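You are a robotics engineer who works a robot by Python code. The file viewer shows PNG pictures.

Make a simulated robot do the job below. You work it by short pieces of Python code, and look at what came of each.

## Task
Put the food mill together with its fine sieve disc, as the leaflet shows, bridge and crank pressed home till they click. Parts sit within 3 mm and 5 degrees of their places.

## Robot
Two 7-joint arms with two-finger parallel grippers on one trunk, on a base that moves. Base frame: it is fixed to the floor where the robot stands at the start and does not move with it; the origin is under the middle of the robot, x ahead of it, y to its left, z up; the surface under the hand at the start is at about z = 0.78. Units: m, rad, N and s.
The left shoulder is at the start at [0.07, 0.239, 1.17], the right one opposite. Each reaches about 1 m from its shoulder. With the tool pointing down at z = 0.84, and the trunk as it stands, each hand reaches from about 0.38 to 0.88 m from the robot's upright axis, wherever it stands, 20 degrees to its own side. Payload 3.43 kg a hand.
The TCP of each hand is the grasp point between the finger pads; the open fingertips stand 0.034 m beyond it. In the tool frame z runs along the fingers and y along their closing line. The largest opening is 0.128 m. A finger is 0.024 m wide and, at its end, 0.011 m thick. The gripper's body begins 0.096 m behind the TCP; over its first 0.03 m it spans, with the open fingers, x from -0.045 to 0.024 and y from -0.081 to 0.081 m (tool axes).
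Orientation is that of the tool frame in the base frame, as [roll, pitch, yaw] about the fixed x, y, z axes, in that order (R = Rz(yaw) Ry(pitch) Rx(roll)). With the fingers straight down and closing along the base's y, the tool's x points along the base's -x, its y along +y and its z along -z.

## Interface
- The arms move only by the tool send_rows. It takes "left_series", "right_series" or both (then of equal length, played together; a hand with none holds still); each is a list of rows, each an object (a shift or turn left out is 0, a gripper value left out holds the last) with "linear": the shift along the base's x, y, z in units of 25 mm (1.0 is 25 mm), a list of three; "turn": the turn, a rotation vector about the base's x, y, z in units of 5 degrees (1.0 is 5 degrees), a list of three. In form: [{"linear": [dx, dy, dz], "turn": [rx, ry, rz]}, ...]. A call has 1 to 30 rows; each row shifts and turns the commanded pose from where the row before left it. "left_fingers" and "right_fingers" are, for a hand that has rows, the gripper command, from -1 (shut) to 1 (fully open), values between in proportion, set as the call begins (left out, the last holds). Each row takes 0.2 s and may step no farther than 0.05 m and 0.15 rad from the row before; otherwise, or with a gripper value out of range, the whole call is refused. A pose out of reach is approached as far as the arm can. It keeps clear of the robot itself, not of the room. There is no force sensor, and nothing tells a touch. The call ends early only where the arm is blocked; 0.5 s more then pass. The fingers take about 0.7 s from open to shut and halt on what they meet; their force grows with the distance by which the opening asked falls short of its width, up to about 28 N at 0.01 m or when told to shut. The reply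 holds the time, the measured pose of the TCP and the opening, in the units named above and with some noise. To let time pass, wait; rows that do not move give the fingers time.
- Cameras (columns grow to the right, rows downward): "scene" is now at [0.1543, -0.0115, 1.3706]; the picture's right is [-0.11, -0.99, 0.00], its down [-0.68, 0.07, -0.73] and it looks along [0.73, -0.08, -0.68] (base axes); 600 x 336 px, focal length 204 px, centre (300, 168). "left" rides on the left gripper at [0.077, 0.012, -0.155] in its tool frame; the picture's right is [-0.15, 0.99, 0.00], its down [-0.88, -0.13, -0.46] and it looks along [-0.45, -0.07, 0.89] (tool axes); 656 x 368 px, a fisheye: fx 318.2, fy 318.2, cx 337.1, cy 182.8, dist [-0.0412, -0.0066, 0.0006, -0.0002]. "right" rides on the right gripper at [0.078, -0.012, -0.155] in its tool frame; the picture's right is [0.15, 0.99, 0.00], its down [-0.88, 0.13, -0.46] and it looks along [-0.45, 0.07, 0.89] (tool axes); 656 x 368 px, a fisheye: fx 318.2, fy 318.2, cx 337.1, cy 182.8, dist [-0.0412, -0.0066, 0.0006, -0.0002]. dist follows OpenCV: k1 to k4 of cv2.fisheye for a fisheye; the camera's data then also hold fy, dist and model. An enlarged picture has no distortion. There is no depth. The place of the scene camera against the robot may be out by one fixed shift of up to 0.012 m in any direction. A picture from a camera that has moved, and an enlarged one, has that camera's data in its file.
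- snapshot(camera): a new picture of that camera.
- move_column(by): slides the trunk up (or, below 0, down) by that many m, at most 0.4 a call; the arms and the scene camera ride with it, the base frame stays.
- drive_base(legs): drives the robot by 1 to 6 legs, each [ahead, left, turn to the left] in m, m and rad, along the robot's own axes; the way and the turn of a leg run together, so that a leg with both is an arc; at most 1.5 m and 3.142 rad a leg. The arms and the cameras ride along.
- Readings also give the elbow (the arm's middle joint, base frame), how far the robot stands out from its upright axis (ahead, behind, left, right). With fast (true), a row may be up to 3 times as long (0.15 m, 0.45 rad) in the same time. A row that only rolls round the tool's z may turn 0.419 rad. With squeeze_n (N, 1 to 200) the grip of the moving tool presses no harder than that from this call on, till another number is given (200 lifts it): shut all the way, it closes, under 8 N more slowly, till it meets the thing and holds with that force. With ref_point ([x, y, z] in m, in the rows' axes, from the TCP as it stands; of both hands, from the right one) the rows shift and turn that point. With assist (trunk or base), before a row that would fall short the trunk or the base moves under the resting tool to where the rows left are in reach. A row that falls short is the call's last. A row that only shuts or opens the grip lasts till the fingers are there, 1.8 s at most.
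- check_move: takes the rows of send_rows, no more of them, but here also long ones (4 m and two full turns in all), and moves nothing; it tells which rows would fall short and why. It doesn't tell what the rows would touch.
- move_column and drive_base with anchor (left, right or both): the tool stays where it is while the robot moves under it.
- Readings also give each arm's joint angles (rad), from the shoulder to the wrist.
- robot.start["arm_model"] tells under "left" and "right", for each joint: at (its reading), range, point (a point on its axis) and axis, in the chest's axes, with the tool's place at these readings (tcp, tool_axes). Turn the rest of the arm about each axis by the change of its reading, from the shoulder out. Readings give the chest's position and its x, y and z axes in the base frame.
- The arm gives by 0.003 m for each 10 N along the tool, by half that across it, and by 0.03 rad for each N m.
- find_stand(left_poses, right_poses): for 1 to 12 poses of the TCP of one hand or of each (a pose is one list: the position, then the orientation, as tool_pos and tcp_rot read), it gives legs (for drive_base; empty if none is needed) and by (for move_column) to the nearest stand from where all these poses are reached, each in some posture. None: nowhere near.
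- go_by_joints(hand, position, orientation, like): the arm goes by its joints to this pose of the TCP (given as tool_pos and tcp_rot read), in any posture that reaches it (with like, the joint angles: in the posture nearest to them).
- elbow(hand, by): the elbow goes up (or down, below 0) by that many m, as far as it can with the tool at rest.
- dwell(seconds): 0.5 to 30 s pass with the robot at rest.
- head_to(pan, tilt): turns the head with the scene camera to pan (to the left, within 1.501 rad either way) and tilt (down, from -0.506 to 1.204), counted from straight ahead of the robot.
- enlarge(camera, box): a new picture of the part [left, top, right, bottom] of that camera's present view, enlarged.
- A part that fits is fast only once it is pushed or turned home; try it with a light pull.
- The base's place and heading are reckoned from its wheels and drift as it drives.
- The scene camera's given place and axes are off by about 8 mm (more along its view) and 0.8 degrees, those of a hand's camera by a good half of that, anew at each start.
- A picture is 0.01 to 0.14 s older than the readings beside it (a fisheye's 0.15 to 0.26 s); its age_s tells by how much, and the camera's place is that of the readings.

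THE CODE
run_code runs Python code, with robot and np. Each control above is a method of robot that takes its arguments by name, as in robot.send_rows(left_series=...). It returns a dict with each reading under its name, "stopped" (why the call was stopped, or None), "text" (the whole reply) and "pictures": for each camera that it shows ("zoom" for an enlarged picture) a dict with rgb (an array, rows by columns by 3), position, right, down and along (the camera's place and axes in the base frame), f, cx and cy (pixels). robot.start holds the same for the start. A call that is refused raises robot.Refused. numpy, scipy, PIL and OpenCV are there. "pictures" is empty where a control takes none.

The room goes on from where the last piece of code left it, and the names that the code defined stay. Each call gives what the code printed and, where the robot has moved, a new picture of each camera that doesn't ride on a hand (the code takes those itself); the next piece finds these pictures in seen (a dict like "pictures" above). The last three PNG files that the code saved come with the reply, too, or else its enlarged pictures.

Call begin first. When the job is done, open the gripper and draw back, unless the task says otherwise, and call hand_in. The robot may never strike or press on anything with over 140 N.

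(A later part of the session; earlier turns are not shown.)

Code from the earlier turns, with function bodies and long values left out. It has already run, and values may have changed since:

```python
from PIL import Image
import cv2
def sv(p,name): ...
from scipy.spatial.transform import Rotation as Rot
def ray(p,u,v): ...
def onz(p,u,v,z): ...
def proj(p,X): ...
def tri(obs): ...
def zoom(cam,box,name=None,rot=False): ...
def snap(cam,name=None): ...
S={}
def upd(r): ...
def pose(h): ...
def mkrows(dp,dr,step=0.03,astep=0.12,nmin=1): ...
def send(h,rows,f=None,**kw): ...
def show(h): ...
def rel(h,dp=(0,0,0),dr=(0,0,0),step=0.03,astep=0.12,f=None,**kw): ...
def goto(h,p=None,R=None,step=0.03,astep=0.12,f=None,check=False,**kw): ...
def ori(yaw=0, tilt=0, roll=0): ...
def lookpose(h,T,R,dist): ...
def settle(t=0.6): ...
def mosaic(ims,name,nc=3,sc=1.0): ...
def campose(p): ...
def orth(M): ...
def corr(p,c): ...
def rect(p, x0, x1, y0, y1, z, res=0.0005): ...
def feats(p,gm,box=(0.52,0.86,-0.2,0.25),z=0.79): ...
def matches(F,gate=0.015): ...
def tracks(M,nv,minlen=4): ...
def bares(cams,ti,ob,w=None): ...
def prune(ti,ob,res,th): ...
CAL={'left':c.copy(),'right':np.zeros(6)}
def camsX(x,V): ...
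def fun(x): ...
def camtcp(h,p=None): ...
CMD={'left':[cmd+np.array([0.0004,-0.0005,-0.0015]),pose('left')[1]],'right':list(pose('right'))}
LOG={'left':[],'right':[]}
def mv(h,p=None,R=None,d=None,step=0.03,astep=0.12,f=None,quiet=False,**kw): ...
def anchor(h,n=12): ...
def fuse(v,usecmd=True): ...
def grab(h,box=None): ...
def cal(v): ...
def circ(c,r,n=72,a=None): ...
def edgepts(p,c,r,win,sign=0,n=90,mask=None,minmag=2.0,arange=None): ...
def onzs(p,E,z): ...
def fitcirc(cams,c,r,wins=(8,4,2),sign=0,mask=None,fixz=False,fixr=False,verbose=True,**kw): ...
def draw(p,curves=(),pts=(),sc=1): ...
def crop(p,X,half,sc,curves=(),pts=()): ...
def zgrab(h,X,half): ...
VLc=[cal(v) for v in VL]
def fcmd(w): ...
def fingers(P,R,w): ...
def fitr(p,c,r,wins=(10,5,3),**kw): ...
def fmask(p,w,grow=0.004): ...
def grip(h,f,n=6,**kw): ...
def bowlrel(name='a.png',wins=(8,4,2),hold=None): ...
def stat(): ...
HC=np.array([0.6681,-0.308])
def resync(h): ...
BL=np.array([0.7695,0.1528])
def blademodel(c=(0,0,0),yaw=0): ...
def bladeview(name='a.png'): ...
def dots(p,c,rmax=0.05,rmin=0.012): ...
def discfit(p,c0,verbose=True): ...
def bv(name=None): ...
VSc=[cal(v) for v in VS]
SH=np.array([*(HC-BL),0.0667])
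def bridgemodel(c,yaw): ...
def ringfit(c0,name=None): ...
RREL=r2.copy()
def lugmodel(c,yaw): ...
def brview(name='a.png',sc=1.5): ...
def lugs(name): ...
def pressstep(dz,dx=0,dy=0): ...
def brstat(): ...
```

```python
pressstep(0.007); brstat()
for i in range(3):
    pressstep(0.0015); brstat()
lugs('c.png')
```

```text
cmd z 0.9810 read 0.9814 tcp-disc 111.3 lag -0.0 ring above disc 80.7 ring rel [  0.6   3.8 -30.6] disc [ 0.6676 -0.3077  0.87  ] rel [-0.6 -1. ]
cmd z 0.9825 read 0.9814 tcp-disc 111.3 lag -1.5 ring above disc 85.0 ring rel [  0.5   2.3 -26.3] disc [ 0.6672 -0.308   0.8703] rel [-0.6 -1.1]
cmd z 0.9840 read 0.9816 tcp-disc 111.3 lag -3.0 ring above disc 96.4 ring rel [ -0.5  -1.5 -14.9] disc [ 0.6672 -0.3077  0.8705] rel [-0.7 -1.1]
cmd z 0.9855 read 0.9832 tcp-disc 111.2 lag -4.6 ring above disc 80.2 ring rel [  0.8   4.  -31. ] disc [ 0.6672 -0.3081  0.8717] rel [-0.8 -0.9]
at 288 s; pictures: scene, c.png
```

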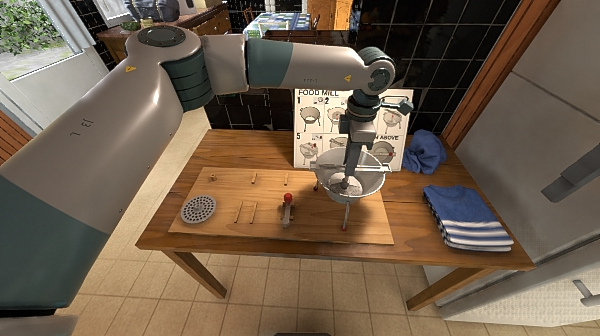

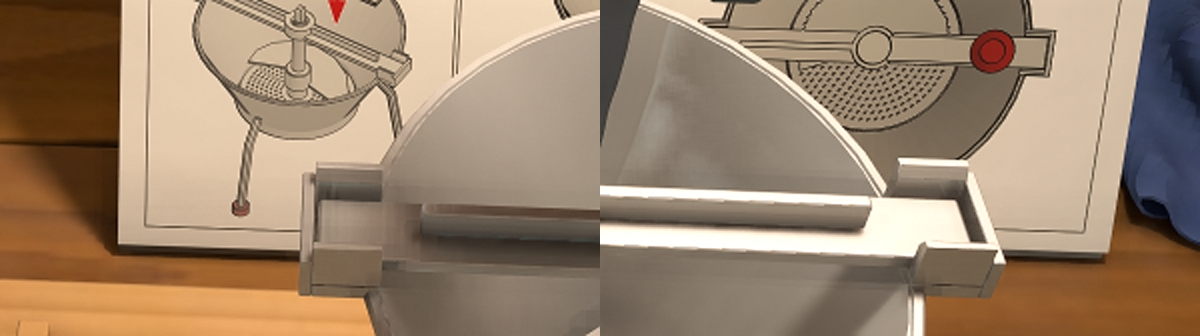

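```python
RREL=np.array([-0.0004,-0.0015,-0.015])
pressstep(-0.005); brstat()
grip('left',fcmd(0.05),5)
LOG['left']=[]
mv('left',d=[0,0,0.03],step=0.008)
mv('left',d=[0,0,0.07],step=0.02); grip('left',1,3)
mv('left',[0.62,-0.12,1.09],ori(45,0))
VK=[]
T=np.array([0.615,-0.129,0.82])
for yaw,tilt,d in [(0,-25,0.33),(0,15,0.33),(90,-25,0.33),(170,0,0.33)]:
    R=ori(yaw,tilt); P=lookpose('left',T,R,d); print(P)
```

```text
cmd z 0.9805 read 0.9813 tcp-disc 111.3 lag 0.5 ring above disc 96.3 ring rel [ -0.5  -1.4 -15. ] disc [ 0.6671 -0.3081  0.8706] rel [-0.7 -1.1]
width 0.0503
left cmd [ 0.668  -0.3066  1.0105] err [-0.8 -0.7 -1.6] [ 0.11 -0.1  -0.11] w 0.0503
left cmd [ 0.668  -0.3066  1.0805] err [ 0.9  0.9 -0.5] [ 0.11 -0.04 -0.11] w 0.0503
width 0.1274
left cmd [ 0.62 -0.12  1.09] err [0.7 0.8 0.8] [ 0.31 -0.26  0.07] w 0.1274
[ 0.61113891 -0.11817418  0.97608965]
[ 0.51170974 -0.11817418  0.93708974]
[ 0.60417418 -0.13286109  0.97608965]
[ 0.68153045 -0.15172394  0.95983349]
at 297 s; pictures: scene, 506_zoom.png, 507_zoom.png
```

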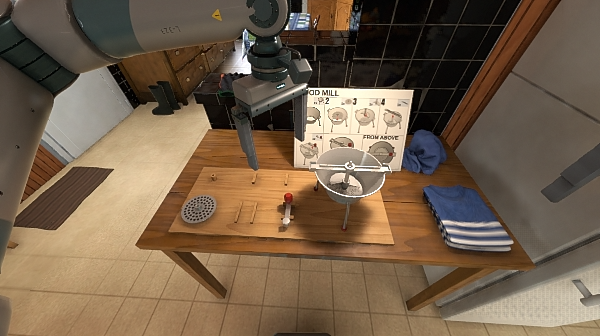

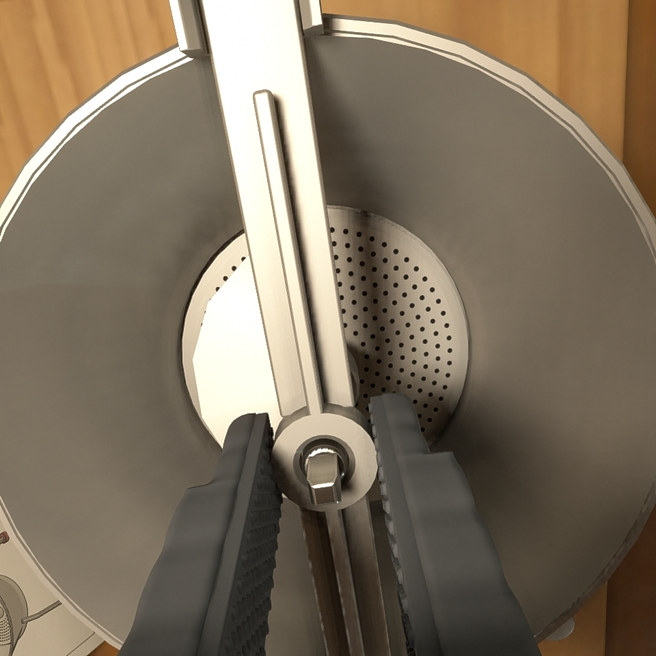

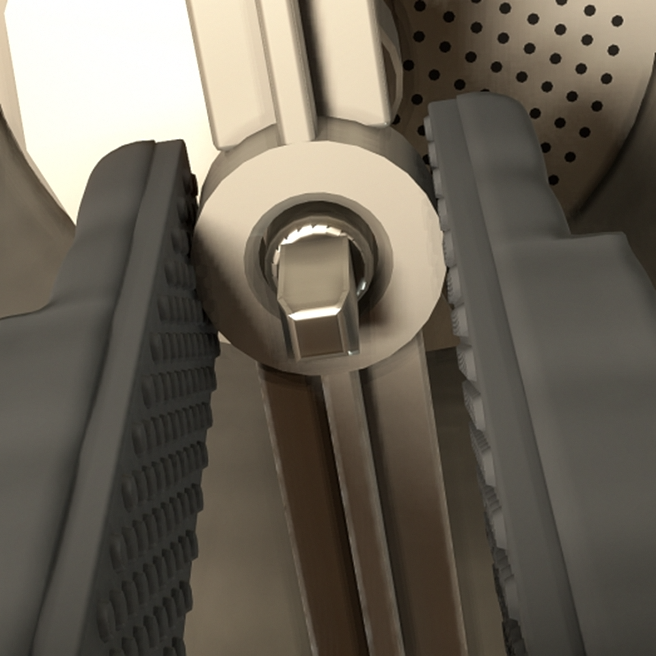

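```python
VK=[]
T=np.array([0.615,-0.129,0.82])
for yaw,tilt,d in [(90,-25,0.385),(0,-25,0.385),(-30,15,0.37)]:
    R=ori(yaw,tilt); P=lookpose('left',T,R,d)
    mv('left',P,R); settle(); print(S['left_joint angles'])
    VK.append(zgrab('left',T,60))
mosaic([v['rgb'] for v in VK],'a.png',3)
```

```text
left cmd [ 0.6004 -0.1342  1.0309] err [-1.2  1.5  0.5] [-0.1   0.03  0.09] w 0.1274
[1.648, 0.648, -1.459, 2.101, -1.393, 1.241, -0.112]
left cmd [ 0.6098 -0.1144  1.0309] err [ 1.4  0.1 -0.2] [-0.19  0.04  0.18] w 0.1274
[1.665, 0.394, -1.513, 1.656, -1.052, 1.77, -1.812]
left cmd [ 0.5095 -0.0524  0.967 ] err [ 4.2 -2.4  3.6] [0.46 1.57 1.  ] w 0.1274
[1.607, 0.677, -1.522, 2.519, -1.724, 1.529, -1.801]
at 306 s; pictures: scene, a.png
```

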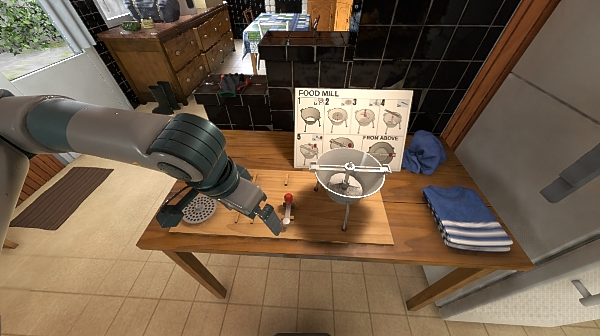

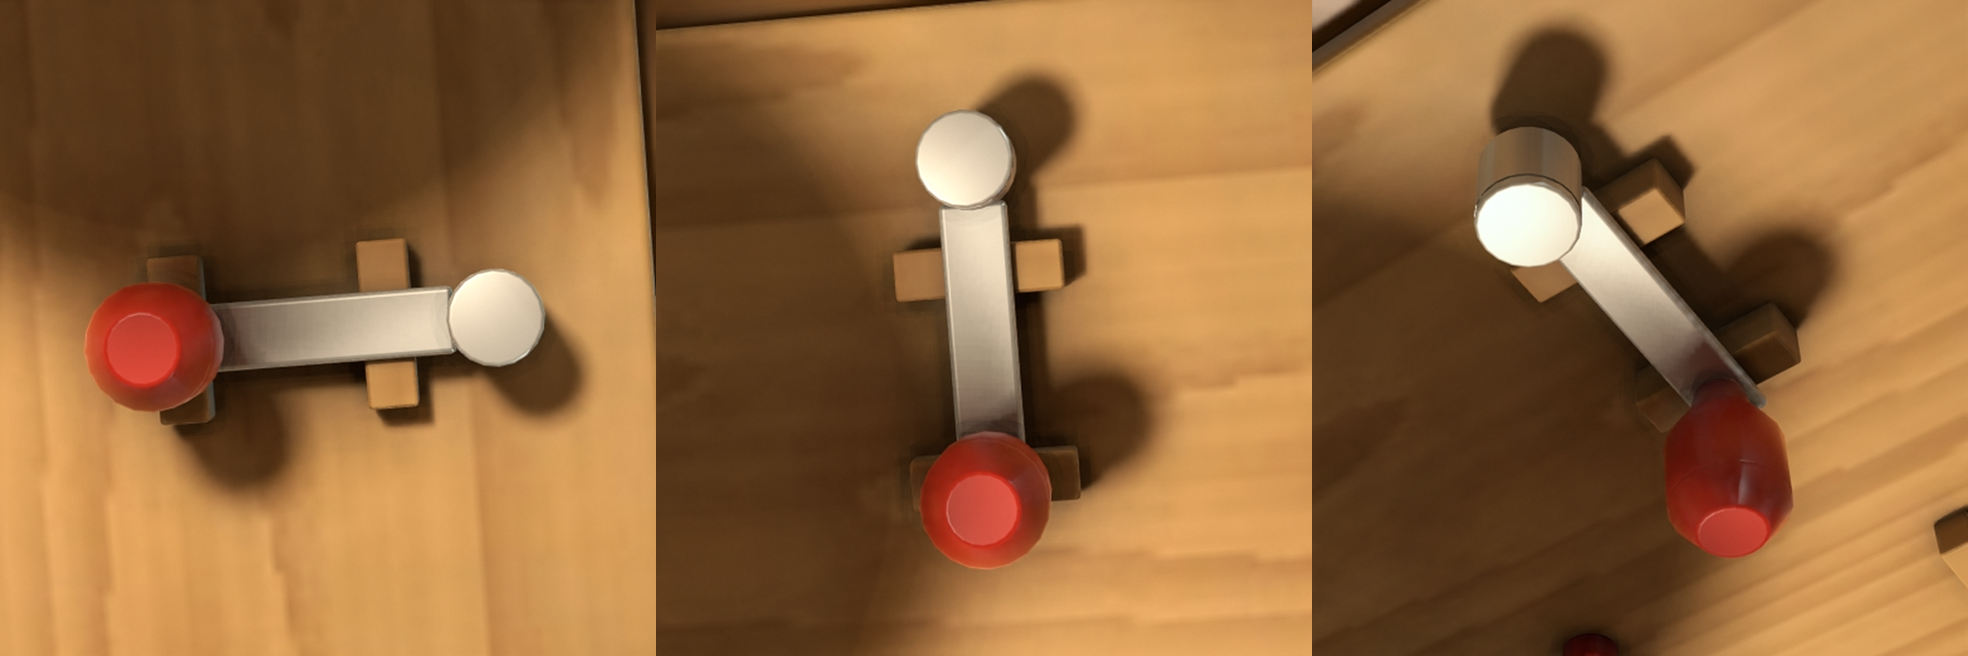

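```python
print(S['text'][:600])
resync('left')
VKc=[cal(VK[0]),cal(VK[1]),corr(fuse(VK[2],False),CAL['left'])]
Xk,e=tri([(p,*u) for p,u in zip(VKc,[(497,317),(308,159),(215,224)])]); print('hub top',Xk,e)
Xn,e=tri([(p,*u) for p,u in zip(VKc,[(141,348),(326,509),(420,531)])]); print('knob top',Xn,e)
for nm,us in [('arm c1',[(453,353),(350,202),(274,189)])]:
    print(nm,tri([(p,*u) for p,u in zip(VKc,us)]))
kq=fitcirc(VKc,Xk,0.0112,wins=(6,3,2))
d=Xn-Xk; print(np.degrees(np.arctan2(d[1],d[0])),np.linalg.norm(d[:2]))
for p,es in [(VKc[0],[((222,303),(448,287)),((222,371),(452,354))]),(VKc[1],[((284,210),(300,435)),((350,203),(369,435))])]:
    for a,b in es:
        A1,B1=onz(p,*a,0.809),onz(p,*b,0.809); print(np.round(A1,4),np.round(B1,4),np.degrees(np.arctan((A1-B1)[1]/(A1-B1)[0])))
cs=[circ(kq[:3]-[0,0,0.001],0.012),circ([kq[0],kq[1],0.805],0.012),circ([kq[0],kq[1],0.802],0.012)]
mosaic([crop(p,kq[:3]-[0,0,0.008],110,3,cs) for p in VKc],'a.png',3)
```

```text
time: 306.2
left_tool_pos: [0.5131, -0.0557, 0.9701]
left_tcp_rot: [-3.134, 0.234, 2.638]
left_grip_width: 0.1274
left_joint angles: [1.607, 0.677, -1.522, 2.519, -1.724, 1.529, -1.801]
left_elbow: [0.5216, 0.3078, 1.1923]
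right_tool_pos: [0.4725, -0.6618, 1.1208]
right_tcp_rot: [3.141, 0.0, -3.139]
right_grip_width: 0.128
right_joint angles: [-0.066, 1.703, 0.525, 2.161, 1.946, -1.864, 0.684]
right_elbow: [0.2017, -0.8401, 1.249]
trunk travel left (down, up): [-0.656, 0.284]
robot x, y, heading: [0.0983, -0.1782, -0.002]
stands out: [0.498, 0.299, 0.55, 0.742]
chest position: [0.1024, -0.1772
hub top [ 0.57769435 -0.126754    0.82353544] [0.9, 1.4, 1.1]
knob top [ 0.65286218 -0.13147934  0.85178536] [0.6, 1.0, 1.1]
arm c1 (array([ 0.5881489 , -0.11942953,  0.80618645]), [0.7, 1.0, 1.2])
[ 0.5783 -0.1265  0.8237  0.0107] med res mm [0.23, 0.18, 0.21]
-3.5971002251785795 0.07531620903791532
[ 0.6398 -0.138   0.809 ] [ 0.5869 -0.1343  0.809 ] -4.056874134553324
[ 0.6421 -0.1222  0.809 ] [ 0.5881 -0.1187  0.809 ] -3.741672196951834
[ 0.5889 -0.1345  0.809 ] [ 0.6415 -0.1382  0.809 ] -4.005202162041586
[ 0.5895 -0.1191  0.809 ] [ 0.6437 -0.1222  0.809 ] -3.2856001302577074
at 307 s; pictures: scene, a.png
```

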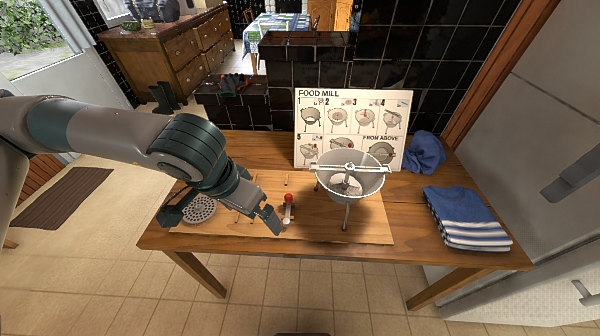

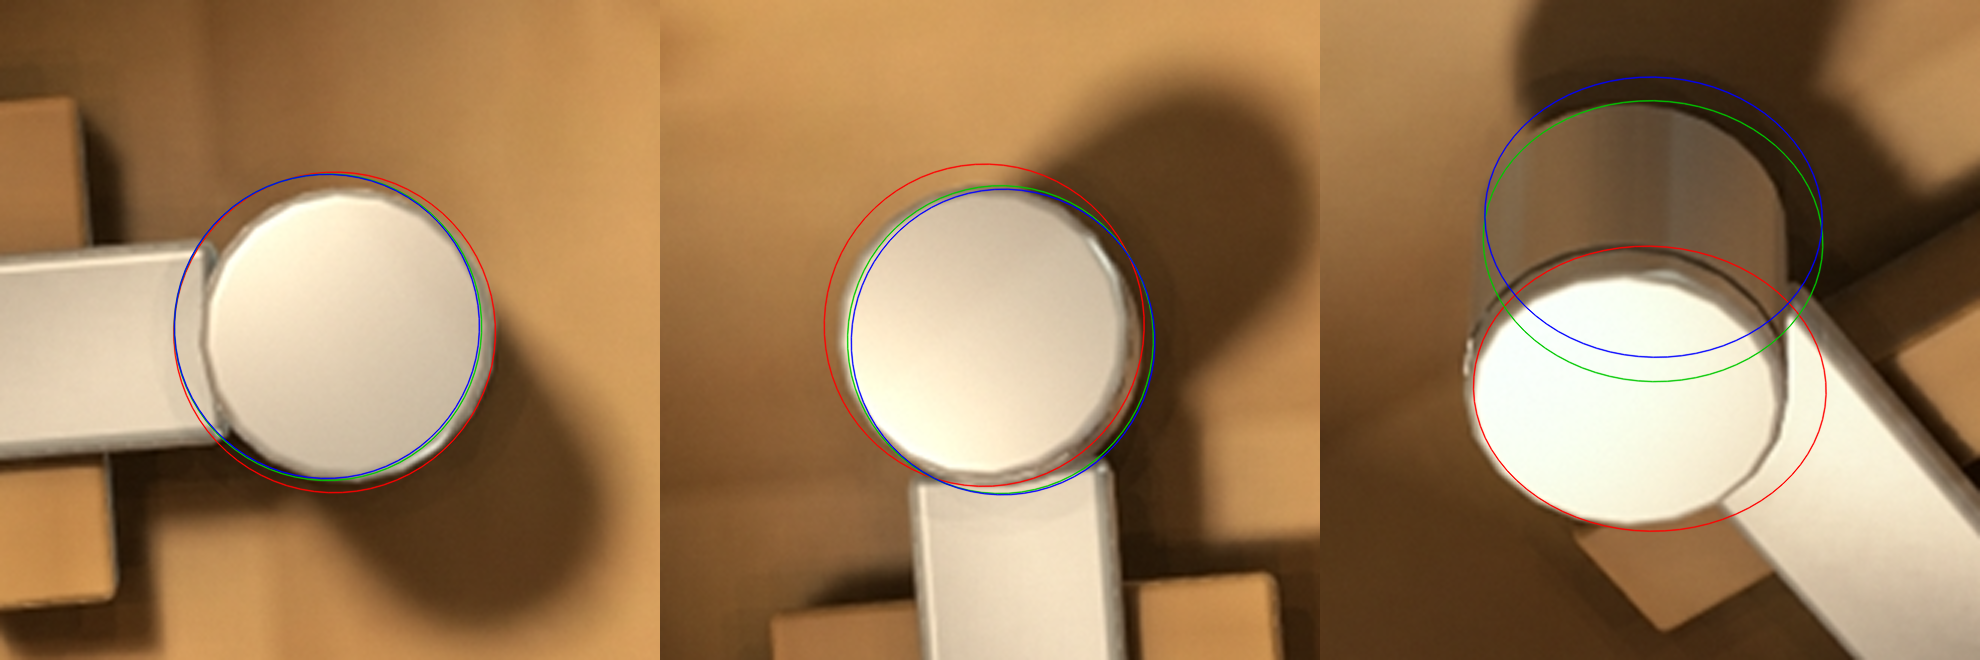

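```python
KC=np.array([0.578,-0.1266])
mv('left',[0.57,-0.06,1.05],ori(0,0))
mv('left',[KC[0],KC[1],1.05],ori(90,0),f=fcmd(0.042))
mv('left',[KC[0],KC[1],1.05],ori(176.4,0))
print(S['left_joint angles'])
print(robot.check_move(left_series=mkrows([0,0,-0.21],[0,0,0]))['text'])
mv('left',[KC[0],KC[1],0.96],step=0.02)
mv('left',[KC[0],KC[1],0.90],step=0.015); settle()
anchor('left')
def crankmodel(c,yaw):
    Rz=Rot.from_euler('z',yaw,degrees=True); c=np.asarray(c,float)
    return [circ(c,0.0104),circ(c-[0,0,0.019],0.011),c+Rz.apply([[0.01,-0.008,-0.0155],[0.083,-0.008,-0.0155],[0.083,0.008,-0.0155],[0.01,0.008,-0.0155]]),circ(c+Rz.apply([0.075,0,0.0283]),0.0075)]
v=grab('left',[217,0,457,240]); p=cal(v)
Image.fromarray(draw(p,crankmodel([*KC,0.8235],-3.6),sc=1.5)).save('a.png'); print(p['fp'],S['left_joint angles'])
u=proj(snap('scene'),[0.62,-0.15,0.97]); zoom('scene',[u[0]-90,u[1]-55,u[0]+90,u[1]+55],'c.png');
```

```text
left cmd [ 0.57 -0.06  1.05] err [ 3.3 -0.3 -0.5] [0.09 0.06 0.09] w 0.1274
left cmd [ 0.578  -0.1266  1.05  ] err [ 3.3 -0.5 -1.4] [ 0.23 -0.26  0.05] w 0.0421
left cmd [ 0.578  -0.1266  1.05  ] err [ 2.1 -0.3 -2.2] [ 0.2  -0.07  0.22] w 0.0421
[1.974, 0.417, -1.74, 2.04, -1.243, 1.41, 1.504]
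every row is in reach
left cmd [ 0.578  -0.1266  0.96  ] err [ 2.2 -1.3 -0.5] [ 0.2  -0.13  0.11] w 0.0421
left cmd [ 0.578  -0.1266  0.9   ] err [ 0.8 -0.5 -0.8] [ 0.2  -0.13  0.11] w 0.0421
anchor 5 [ 2.34 -0.58 -1.08] [ 0.18 -0.11  0.11] sd [0.93 0.37 0.65]
[ 0.57919507 -0.1272583   0.89877066] [1.738, 0.389, -1.892, 2.079, -1.562, 1.274, 1.604]
at 319 s; pictures: scene, a.png, c.png
```

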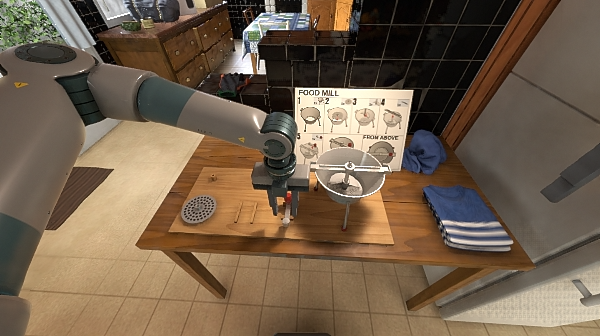

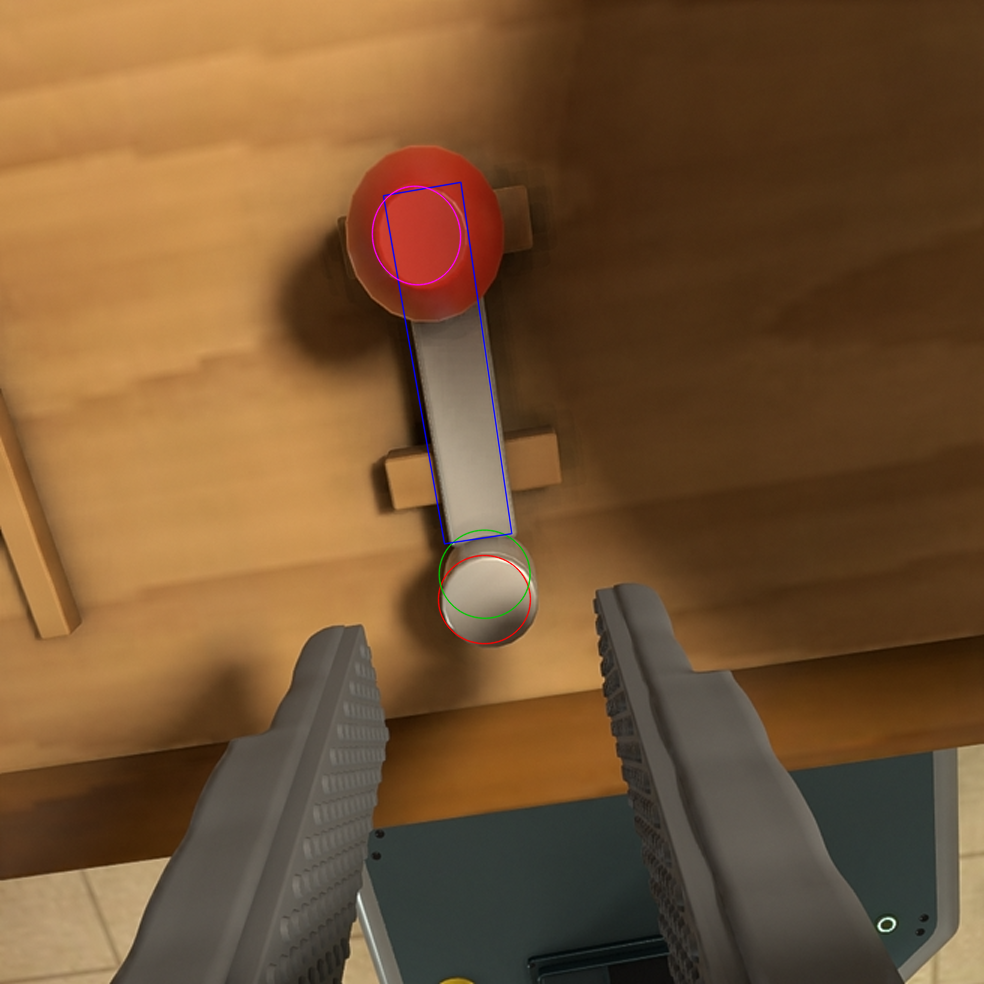

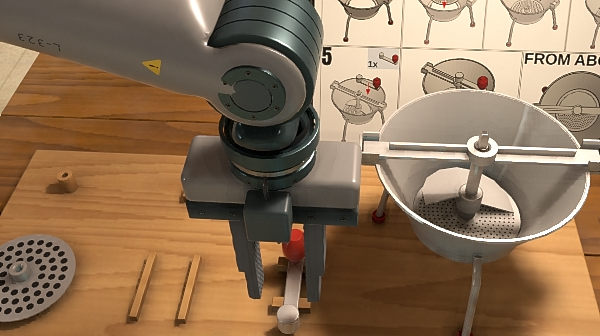

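```python
KV=[]
mv('left',[KC[0],KC[1]-0.0005,0.885],ori(176.4,0),step=0.008); settle(); KV.append(grab('left',[297,105,377,185]))
mv('left',[KC[0],KC[1]-0.0005,0.863],step=0.008); settle(); KV.append(grab('left',[297,110,377,190]))
KVc=[cal(v) for v in KV]
ims=[]
for p in KVc:
    m=fmask(p,S['left_grip_width']+0.002,0.002)
    q=fitcirc([p],[KC[0],KC[1]-0.0008,0.8235],0.0104,wins=(10,5,3),fixz=True,mask=m); print('rel',np.round((q[:3]-p['fp'])*1000,1))
    ims.append(draw(p,[circ(q[:3],q[3]),circ(q[:3]-[0,0,0.019],0.011)]))
mosaic(ims,'a.png',2)
u=proj(snap('scene'),[0.62,-0.15,0.94]); zoom('scene',[u[0]-90,u[1]-55,u[0]+90,u[1]+55],'c.png');
```

```text
left cmd [ 0.578  -0.1271  0.885 ] err [ 0.6  0.3 -1.4] [ 0.2  -0.13  0.11] w 0.0421
left cmd [ 0.578  -0.1271  0.863 ] err [-0.4 -0.3 -0.4] [ 0.2  -0.13  0.11] w 0.0421
[ 0.5776 -0.127   0.8235  0.0107] med res mm [0.1]
rel [  0.    0.  -60.3]
[ 0.5776 -0.1275  0.8235  0.0107] med res mm [0.1]
rel [  0.3  -0.2 -38.9]
at 322 s; pictures: scene, a.png, c.png
```

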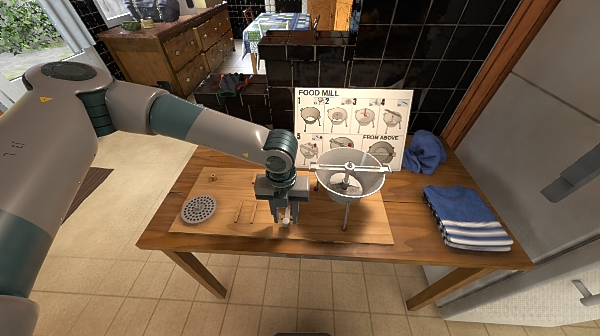

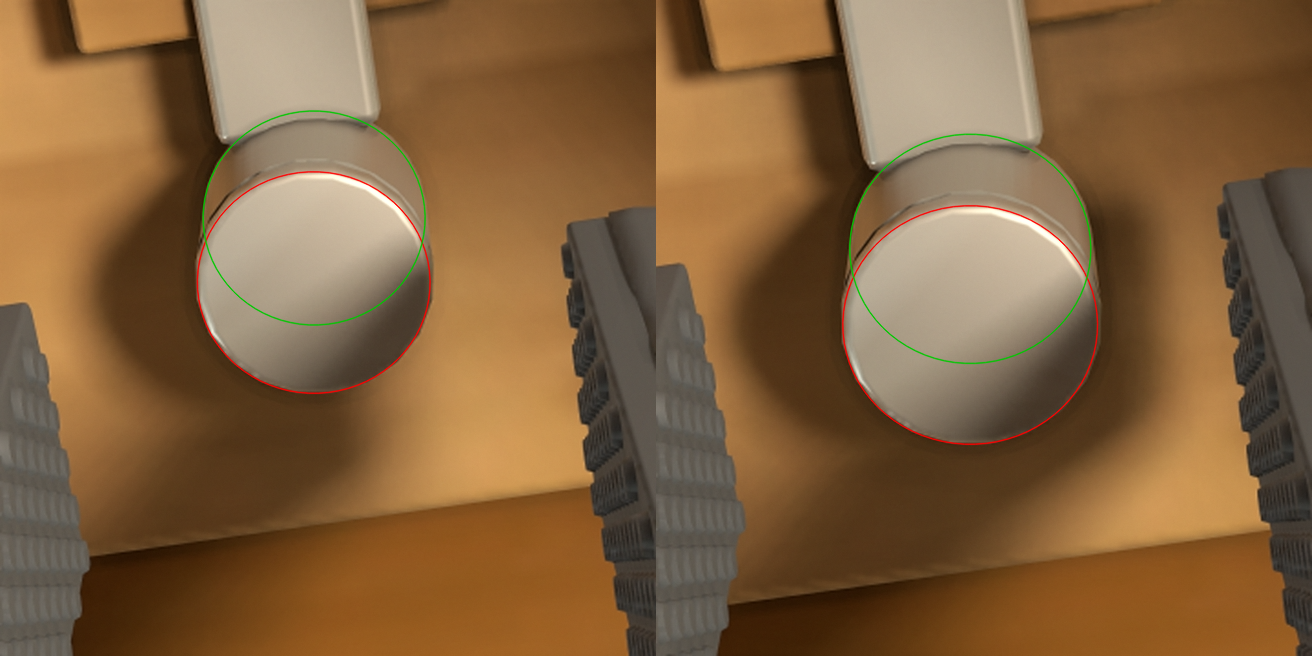

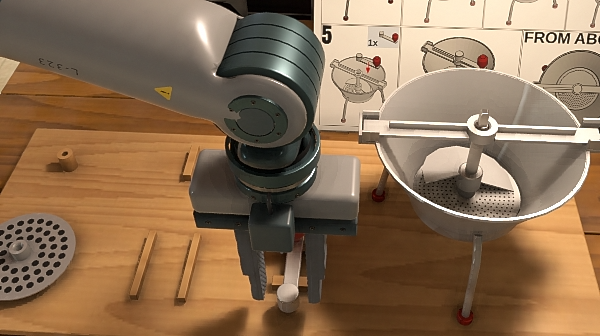

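```python
mv('left',d=[0.0003,0.0003,-0.0206],step=0.006); settle(0.5)
def hubfit(r0,name=None):
    v=grab('left',[297,120,377,200]); p=cal(v); m=fmask(p,S['left_grip_width']+0.002,0.002)
    q=fitr(p,p['fp']+r0,0.0107,mask=m,wins=(10,5,3),verbose=False); r=q[:3]-p['fp']; print('hub rel',np.round(r*1000,2),'tool',np.round(p['fR'].inv().apply(r)*1000,2),'fp',np.round(p['fp'],4))
    if name: Image.fromarray(draw(p,[circ(q[:3],q[3])])).save(name)
    return r,p
k0,_=hubfit([0,-0.0005,-0.0183]); w0=grab('left',[217,0,457,240])
grip('left',-1,8,squeeze_n=12); grip('left',-1,3,squeeze_n=28)
k1,_=hubfit(k0); w1=grab('left',[217,0,457,240])
mv('left',d=[0,0,0.02],step=0.004); settle(0.5)
k2,pk=hubfit(k1,'b.png'); w2=grab('left',[217,0,457,240])
ims=[]
for w,k in [(w0,k0),(w1,k1),(w2,k2)]:
    p=cal(w); ims.append(draw(p,crankmodel(p['fp']+k,np.degrees(p['fR'].as_euler('xyz')[2]))))
mosaic(ims,'a.png',3)
```

```text
left cmd [ 0.5783 -0.1268  0.8424] err [-0.2 -0.1 -0.3] [ 0.2  -0.13  0.22] w 0.0421
hub rel [  0.06  -1.16 -18.29] tool [ 0.09  1.21 18.29] fp [ 0.5775 -0.1266  0.8423]
width 0.0218
width 0.0215
hub rel [  0.43  -0.33 -17.98] tool [ 0.53  0.36 17.98] fp [ 0.5777 -0.1265  0.8421]
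left cmd [ 0.5783 -0.1268  0.8624] err [-0.2  1.1  0.2] [0.22 0.27 0.16] w 0.0215
hub rel [  0.17  -0.38 -18.49] tool [ 0.28  0.42 18.49] fp [ 0.5775 -0.1264  0.8622]
at 329 s; pictures: scene, b.png, a.png
```

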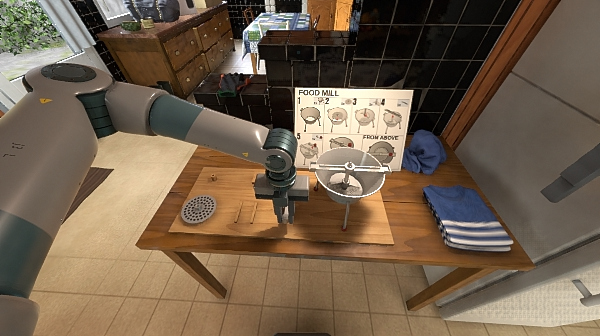

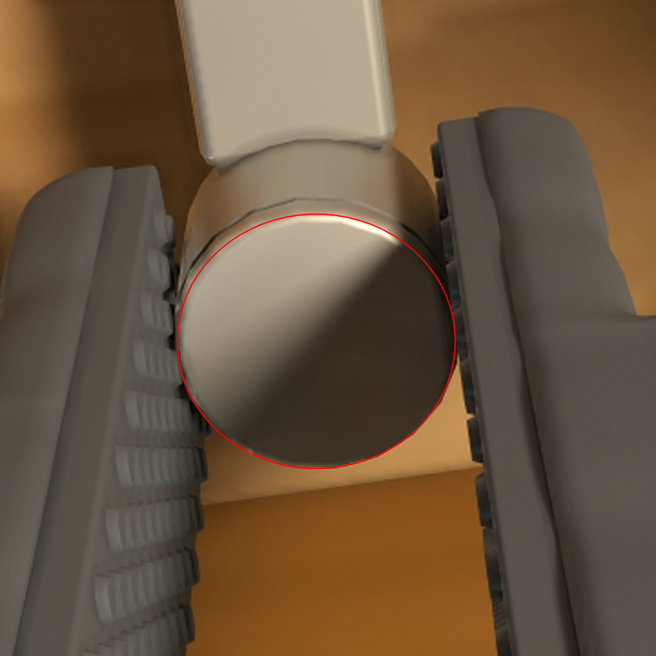

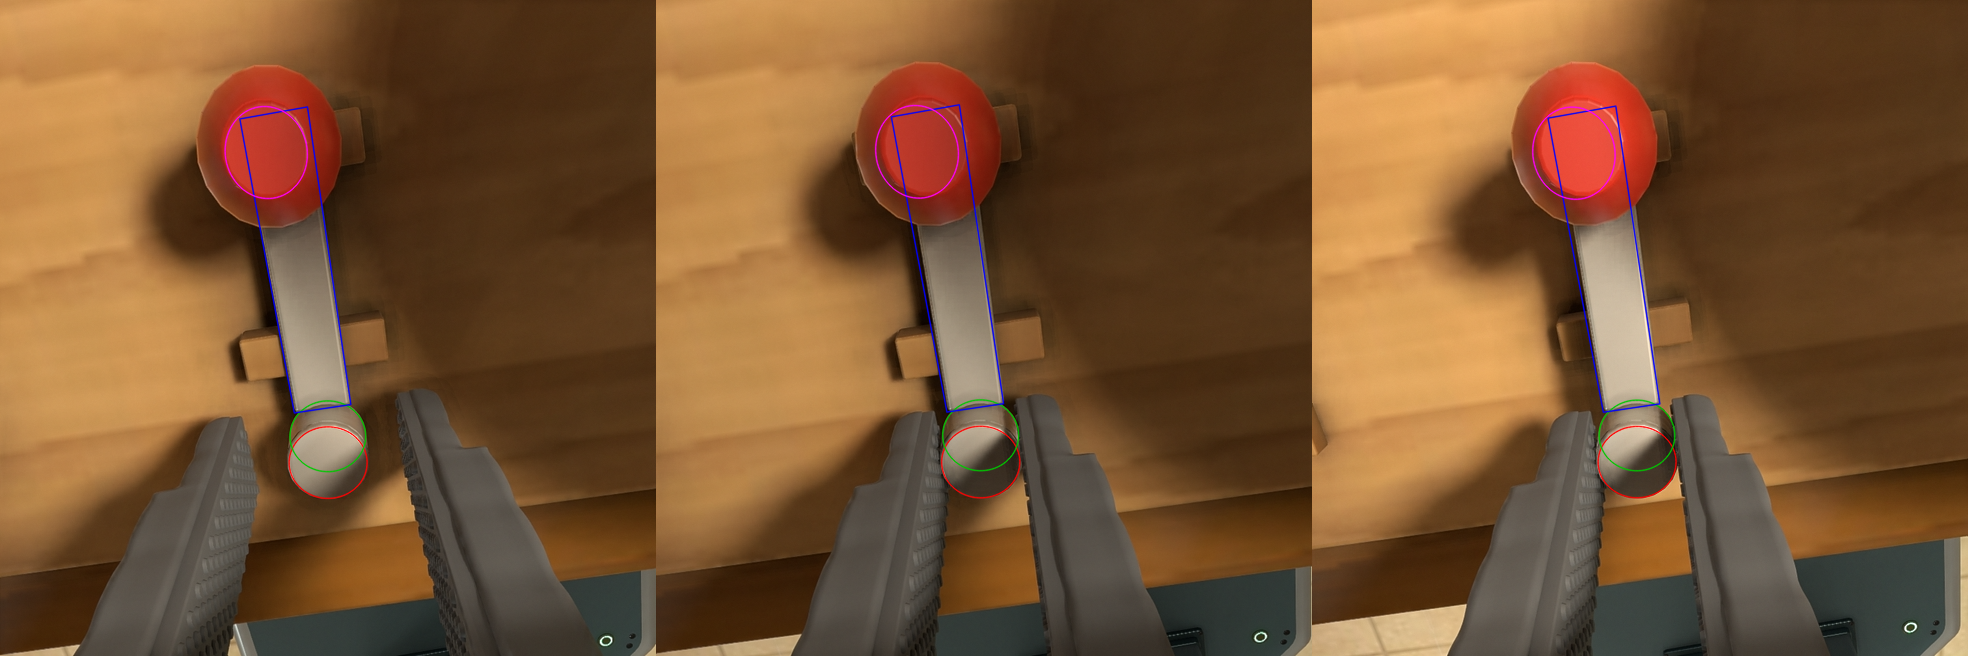

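```python
KT=pk['fR'].inv().apply(k2); KT[0]=0.0002; print(KT)
mv('left',d=[0,0,0.10],step=0.015)
mv('left',[KC[0],KC[1],1.08],step=0.02)
def sq(c,half,yaw): return np.asarray(c)+Rot.from_euler('z',yaw,degrees=True).apply([[half,half,0],[-half,half,0],[-half,-half,0],[half,-half,0]])
ims=[]
for p,c in [(VLc[2],[*BL,0.9145]),(VSc[0],[0.6683,-0.3076,0.9812])]:
    im,uv,P=rect(p,c[0]-0.01,c[0]+0.01,c[1]-0.01,c[1]+0.01,c[2],0.00003); im=np.ascontiguousarray(im)
    Q=sq(c,0.0046,-3.5); u=np.c_[(c[1]+0.01-Q[:,1])/0.00003,(c[0]+0.01-Q[:,0])/0.00003]
    cv2.polylines(im,[u.round().astype(np.int32)],True,(0,255,0),1,cv2.LINE_AA); ims.append(im)
mosaic(ims,'a.png',2)
```

```text
[0.0002    0.0004176 0.0184895]
left cmd [ 0.5783 -0.1268  0.9624] err [ 0.4 -0.1  0.4] [0.23 0.39 0.16] w 0.0215
left cmd [ 0.578  -0.1266  1.08  ] err [0.9 0.7 0.2] [0.23 0.39 0.16] w 0.0215
at 333 s; pictures: scene, a.png
```

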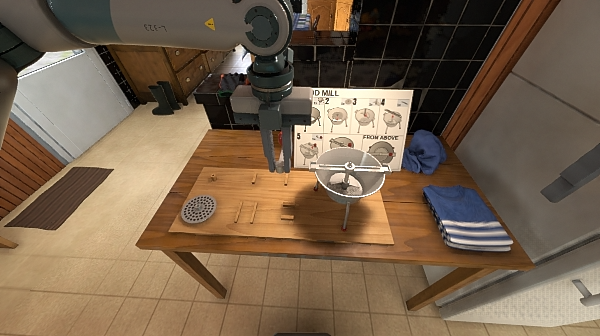

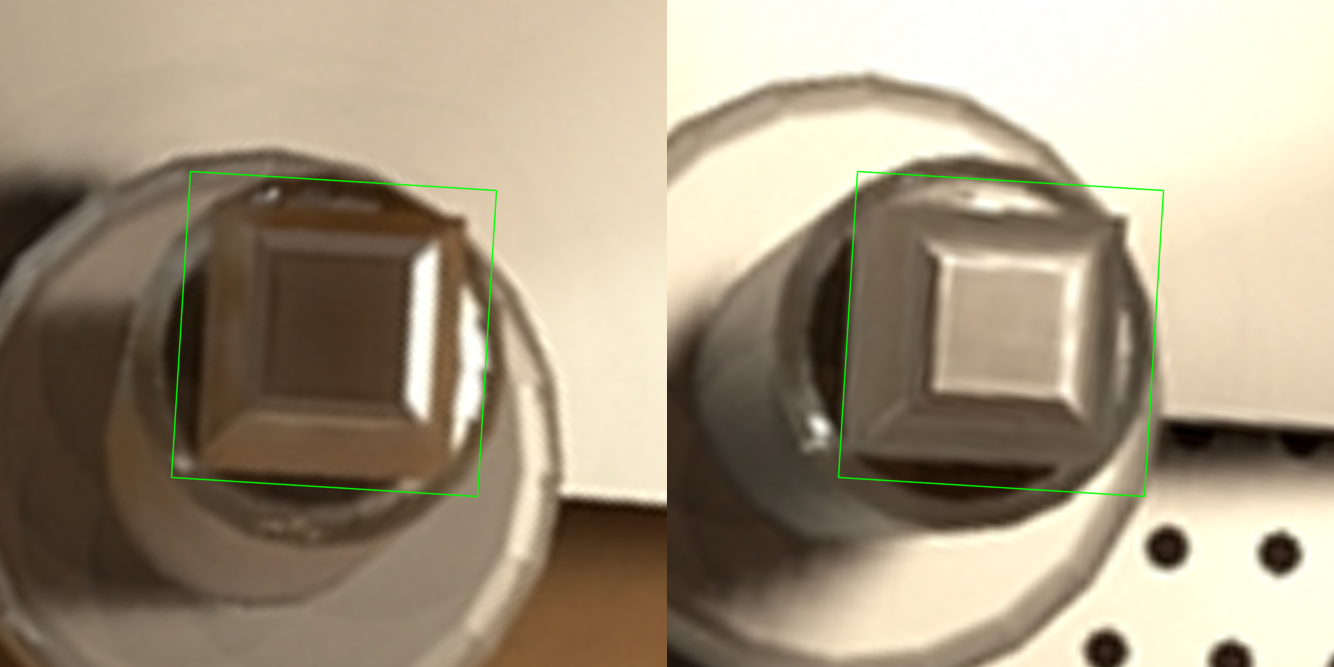

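```python
mv('left',[0.61,-0.17,1.08],ori(87.5,0),step=0.02,astep=0.08)
VT=[]
for dx in (-0.028,0.028):
    mv('left',[HC[0]+dx,HC[1],1.045] if VT else [HC[0]+dx,HC[1],1.08],step=0.02)
    if not VT: mv('left',[HC[0]+dx,HC[1],1.045],step=0.01)
    settle()
    a=grab('left',[217,0,457,240]); b=zgrab('left',[*HC,0.972],36)
    pa=cal(a); pb=cal(b); q=discfit(pa,[*HC,0.870])
    d=np.array([*HC,0.870])-q[:3]; pa['position']=pa['position']+d; pb['position']=pb['position']+d
    VT.append((pa,pb))
rr=fitcirc([t[1] for t in VT],[*HC,0.9663],0.014,wins=(10,5,3),fixr=True)
mosaic([draw(t[1],[circ(rr[:3],0.014),sq([rr[0],rr[1],0.981],0.00375,-3.5),sq([rr[0],rr[1],0.9665],0.00375,-3.5)]) for t in VT],'a.png',2)
mosaic([draw(t[0],blademodel(SH)[:1]+crankmodel(t[0]['position']*0+t[0]['fp']+t[0]['fR'].apply(KT)+(t[0]['position']-cal(t[0])['position'])*0,-93.5)) for t in VT],'b.png',2)
```

```text
left cmd [ 0.61 -0.17  1.08] err [ 1.  -1.5  0.9] [ 0.05 -0.09 -0.15] w 0.0215
left cmd [ 0.6401 -0.308   1.08  ] err [0.7 0.4 0.4] [ 0.17 -0.1  -0.15] w 0.0215
left cmd [ 0.6401 -0.308   1.045 ] err [ 1.7  0.2 -0.8] [ 0.17 -0.04 -0.15] w 0.0215
dots 46 / 51 rms px 0.19 c [ 0.6663 -0.3081  0.8698] rot -0.03 rel [  26.09    0.71 -174.7 ]
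left cmd [ 0.6961 -0.308   1.045 ] err [ 1.2 -0.2 -2. ] [ 0.17 -0.04 -0.15] w 0.0215
dots 79 / 81 rms px 0.17 c [ 0.6664 -0.3079  0.8699] rot 0.01 rel [ -30.38    1.26 -174.7 ]
[ 0.6682 -0.3083  0.9667  0.014 ] med res mm [0.05, 0.03]
at 344 s; pictures: scene, a.png, b.png
```

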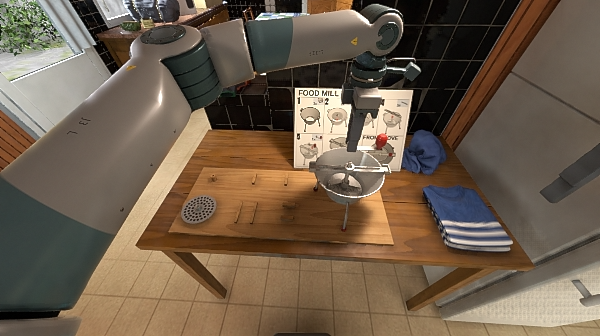

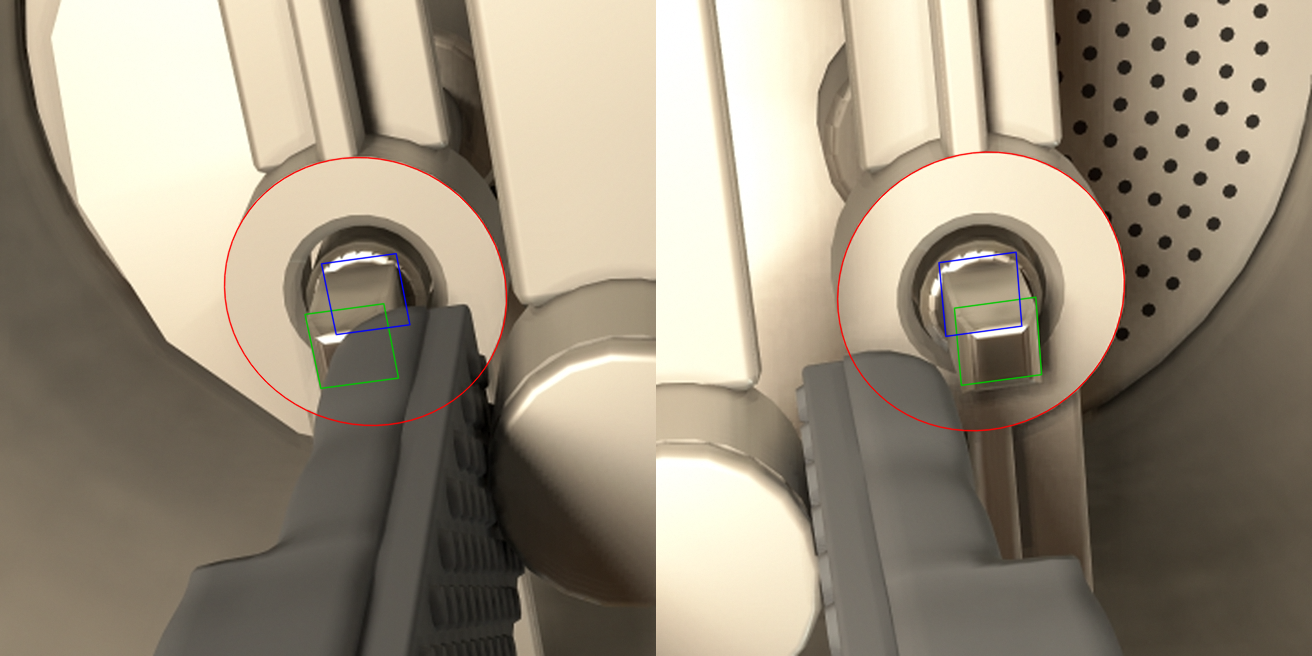

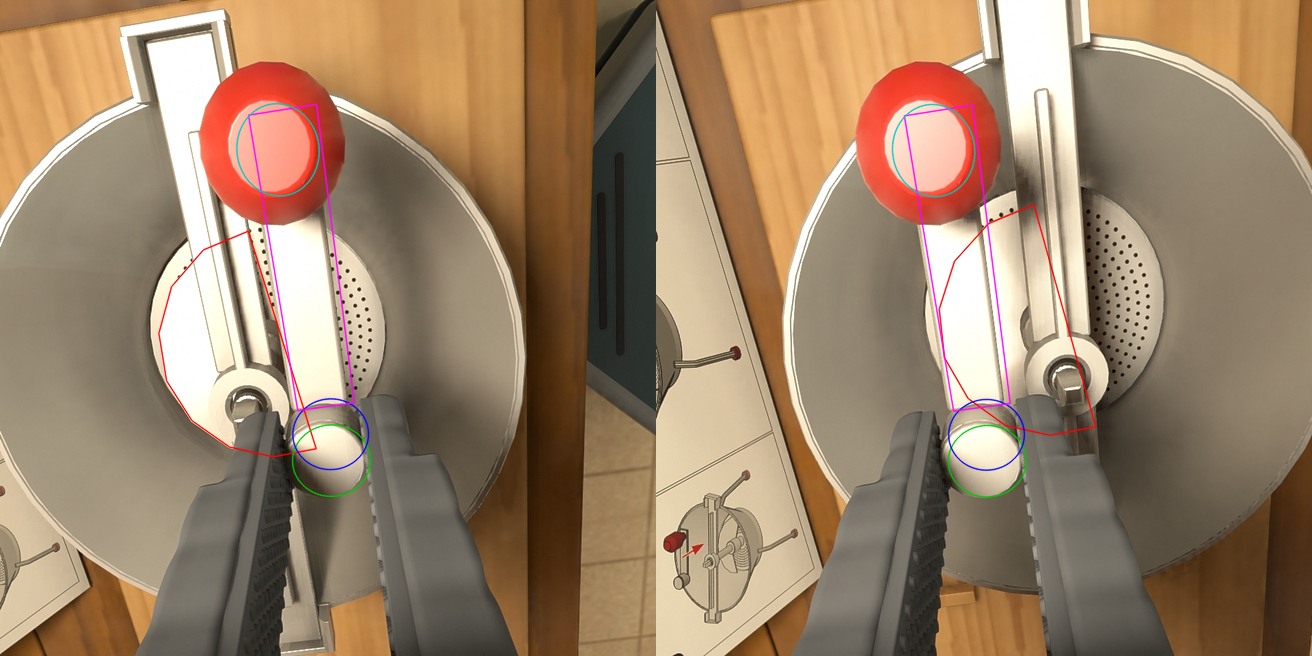

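```python
OFF=np.array([0.0001,-0.0002])
HD=np.array([0.6668,-0.308,0.870])
def kstat(name=None,usecmd=True):
    global KT
    v=grab('left',[217,0,457,240]); p=corr(fuse(v,usecmd),CAL['left']); q=discfit(p,HD,False)
    v2=grab('left',[297,120,377,200]); p2=corr(fuse(v2,usecmd),CAL['left']); m=fmask(p2,S['left_grip_width']+0.002,0.002)
    kq=fitr(p2,p2['fp']+p2['fR'].apply(KT),0.0107,mask=m,wins=(6,4,3),verbose=False); kt=p2['fR'].inv().apply(kq[:3]-p2['fp'])
    hb=p['fp']+p['fR'].apply(KT+[0,0,0.019]); e=q[:2]+OFF-hb[:2]
    lag=(p['fp'][2]-q[2])-(CMD['left'][0][2]-Z0)
    print('cmd z %.4f read %.4f tcp-disc %.1f lag %.1f hubtop above disc %.1f'%(CMD['left'][0][2],S['left_tool_pos'][2],(p['fp'][2]-q[2])*1000,lag*1000,(p['fp'][2]-kt[2]-q[2])*1000),'err',np.round(e*1000,2),'kt',np.round(kt*1000,1),'disc',np.round(q[:3],4),'rot %.2f'%np.degrees(q[3]),'tool',np.round(np.degrees((p['fR']*ori(87.5,0).inv()).as_rotvec()),2))
    if name: Image.fromarray(draw(p,crankmodel(p['fp']+p['fR'].apply(KT),-93.5)+[circ(q[:3]+[*OFF,0.0966],0.014)],sc=1.5)).save(name)
    return e,lag,kt
Z0=0.8703
mv('left',[0.6661,-0.308,1.045],step=0.01); settle(0.5); e,_,_=kstat()
mv('left',d=[*e,-0.0195],step=0.005); settle(0.5); e,_,_=kstat('a.png')
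def hubzoom(name):
    u=proj(snap('scene'),[*HC,0.98]); zoom('scene',[u[0]-22,u[1]-14,u[0]+38,u[1]+20],name)
hubzoom('c.png')
```

```text
left cmd [ 0.6661 -0.308   1.045 ] err [ 1.  -0.5  0.4] [ 0.17 -0.04 -0.15] w 0.0215
cmd z 1.0450 read 1.0454 tcp-disc 174.7 lag -0.0 hubtop above disc 155.1 err [0.36 1.22] kt [-0.2  0.3 19.5] disc [ 0.6662 -0.3076  0.8701] rot -0.01 tool [ 0.19  0.   -0.1 ]
left cmd [ 0.6665 -0.3068  1.0255] err [ 1.3  0.1 -0.9] [ 0.17 -0.04 -0.15] w 0.0215
cmd z 1.0255 read 1.0245 tcp-disc 154.9 lag -0.3 hubtop above disc 135.2 err [0.61 0.41] kt [-0.3  0.3 19.7] disc [ 0.6665 -0.3078  0.8703] rot 0.01 tool [ 0.19 -0.08 -0.14]
at 347 s; pictures: scene, a.png, c.png
```

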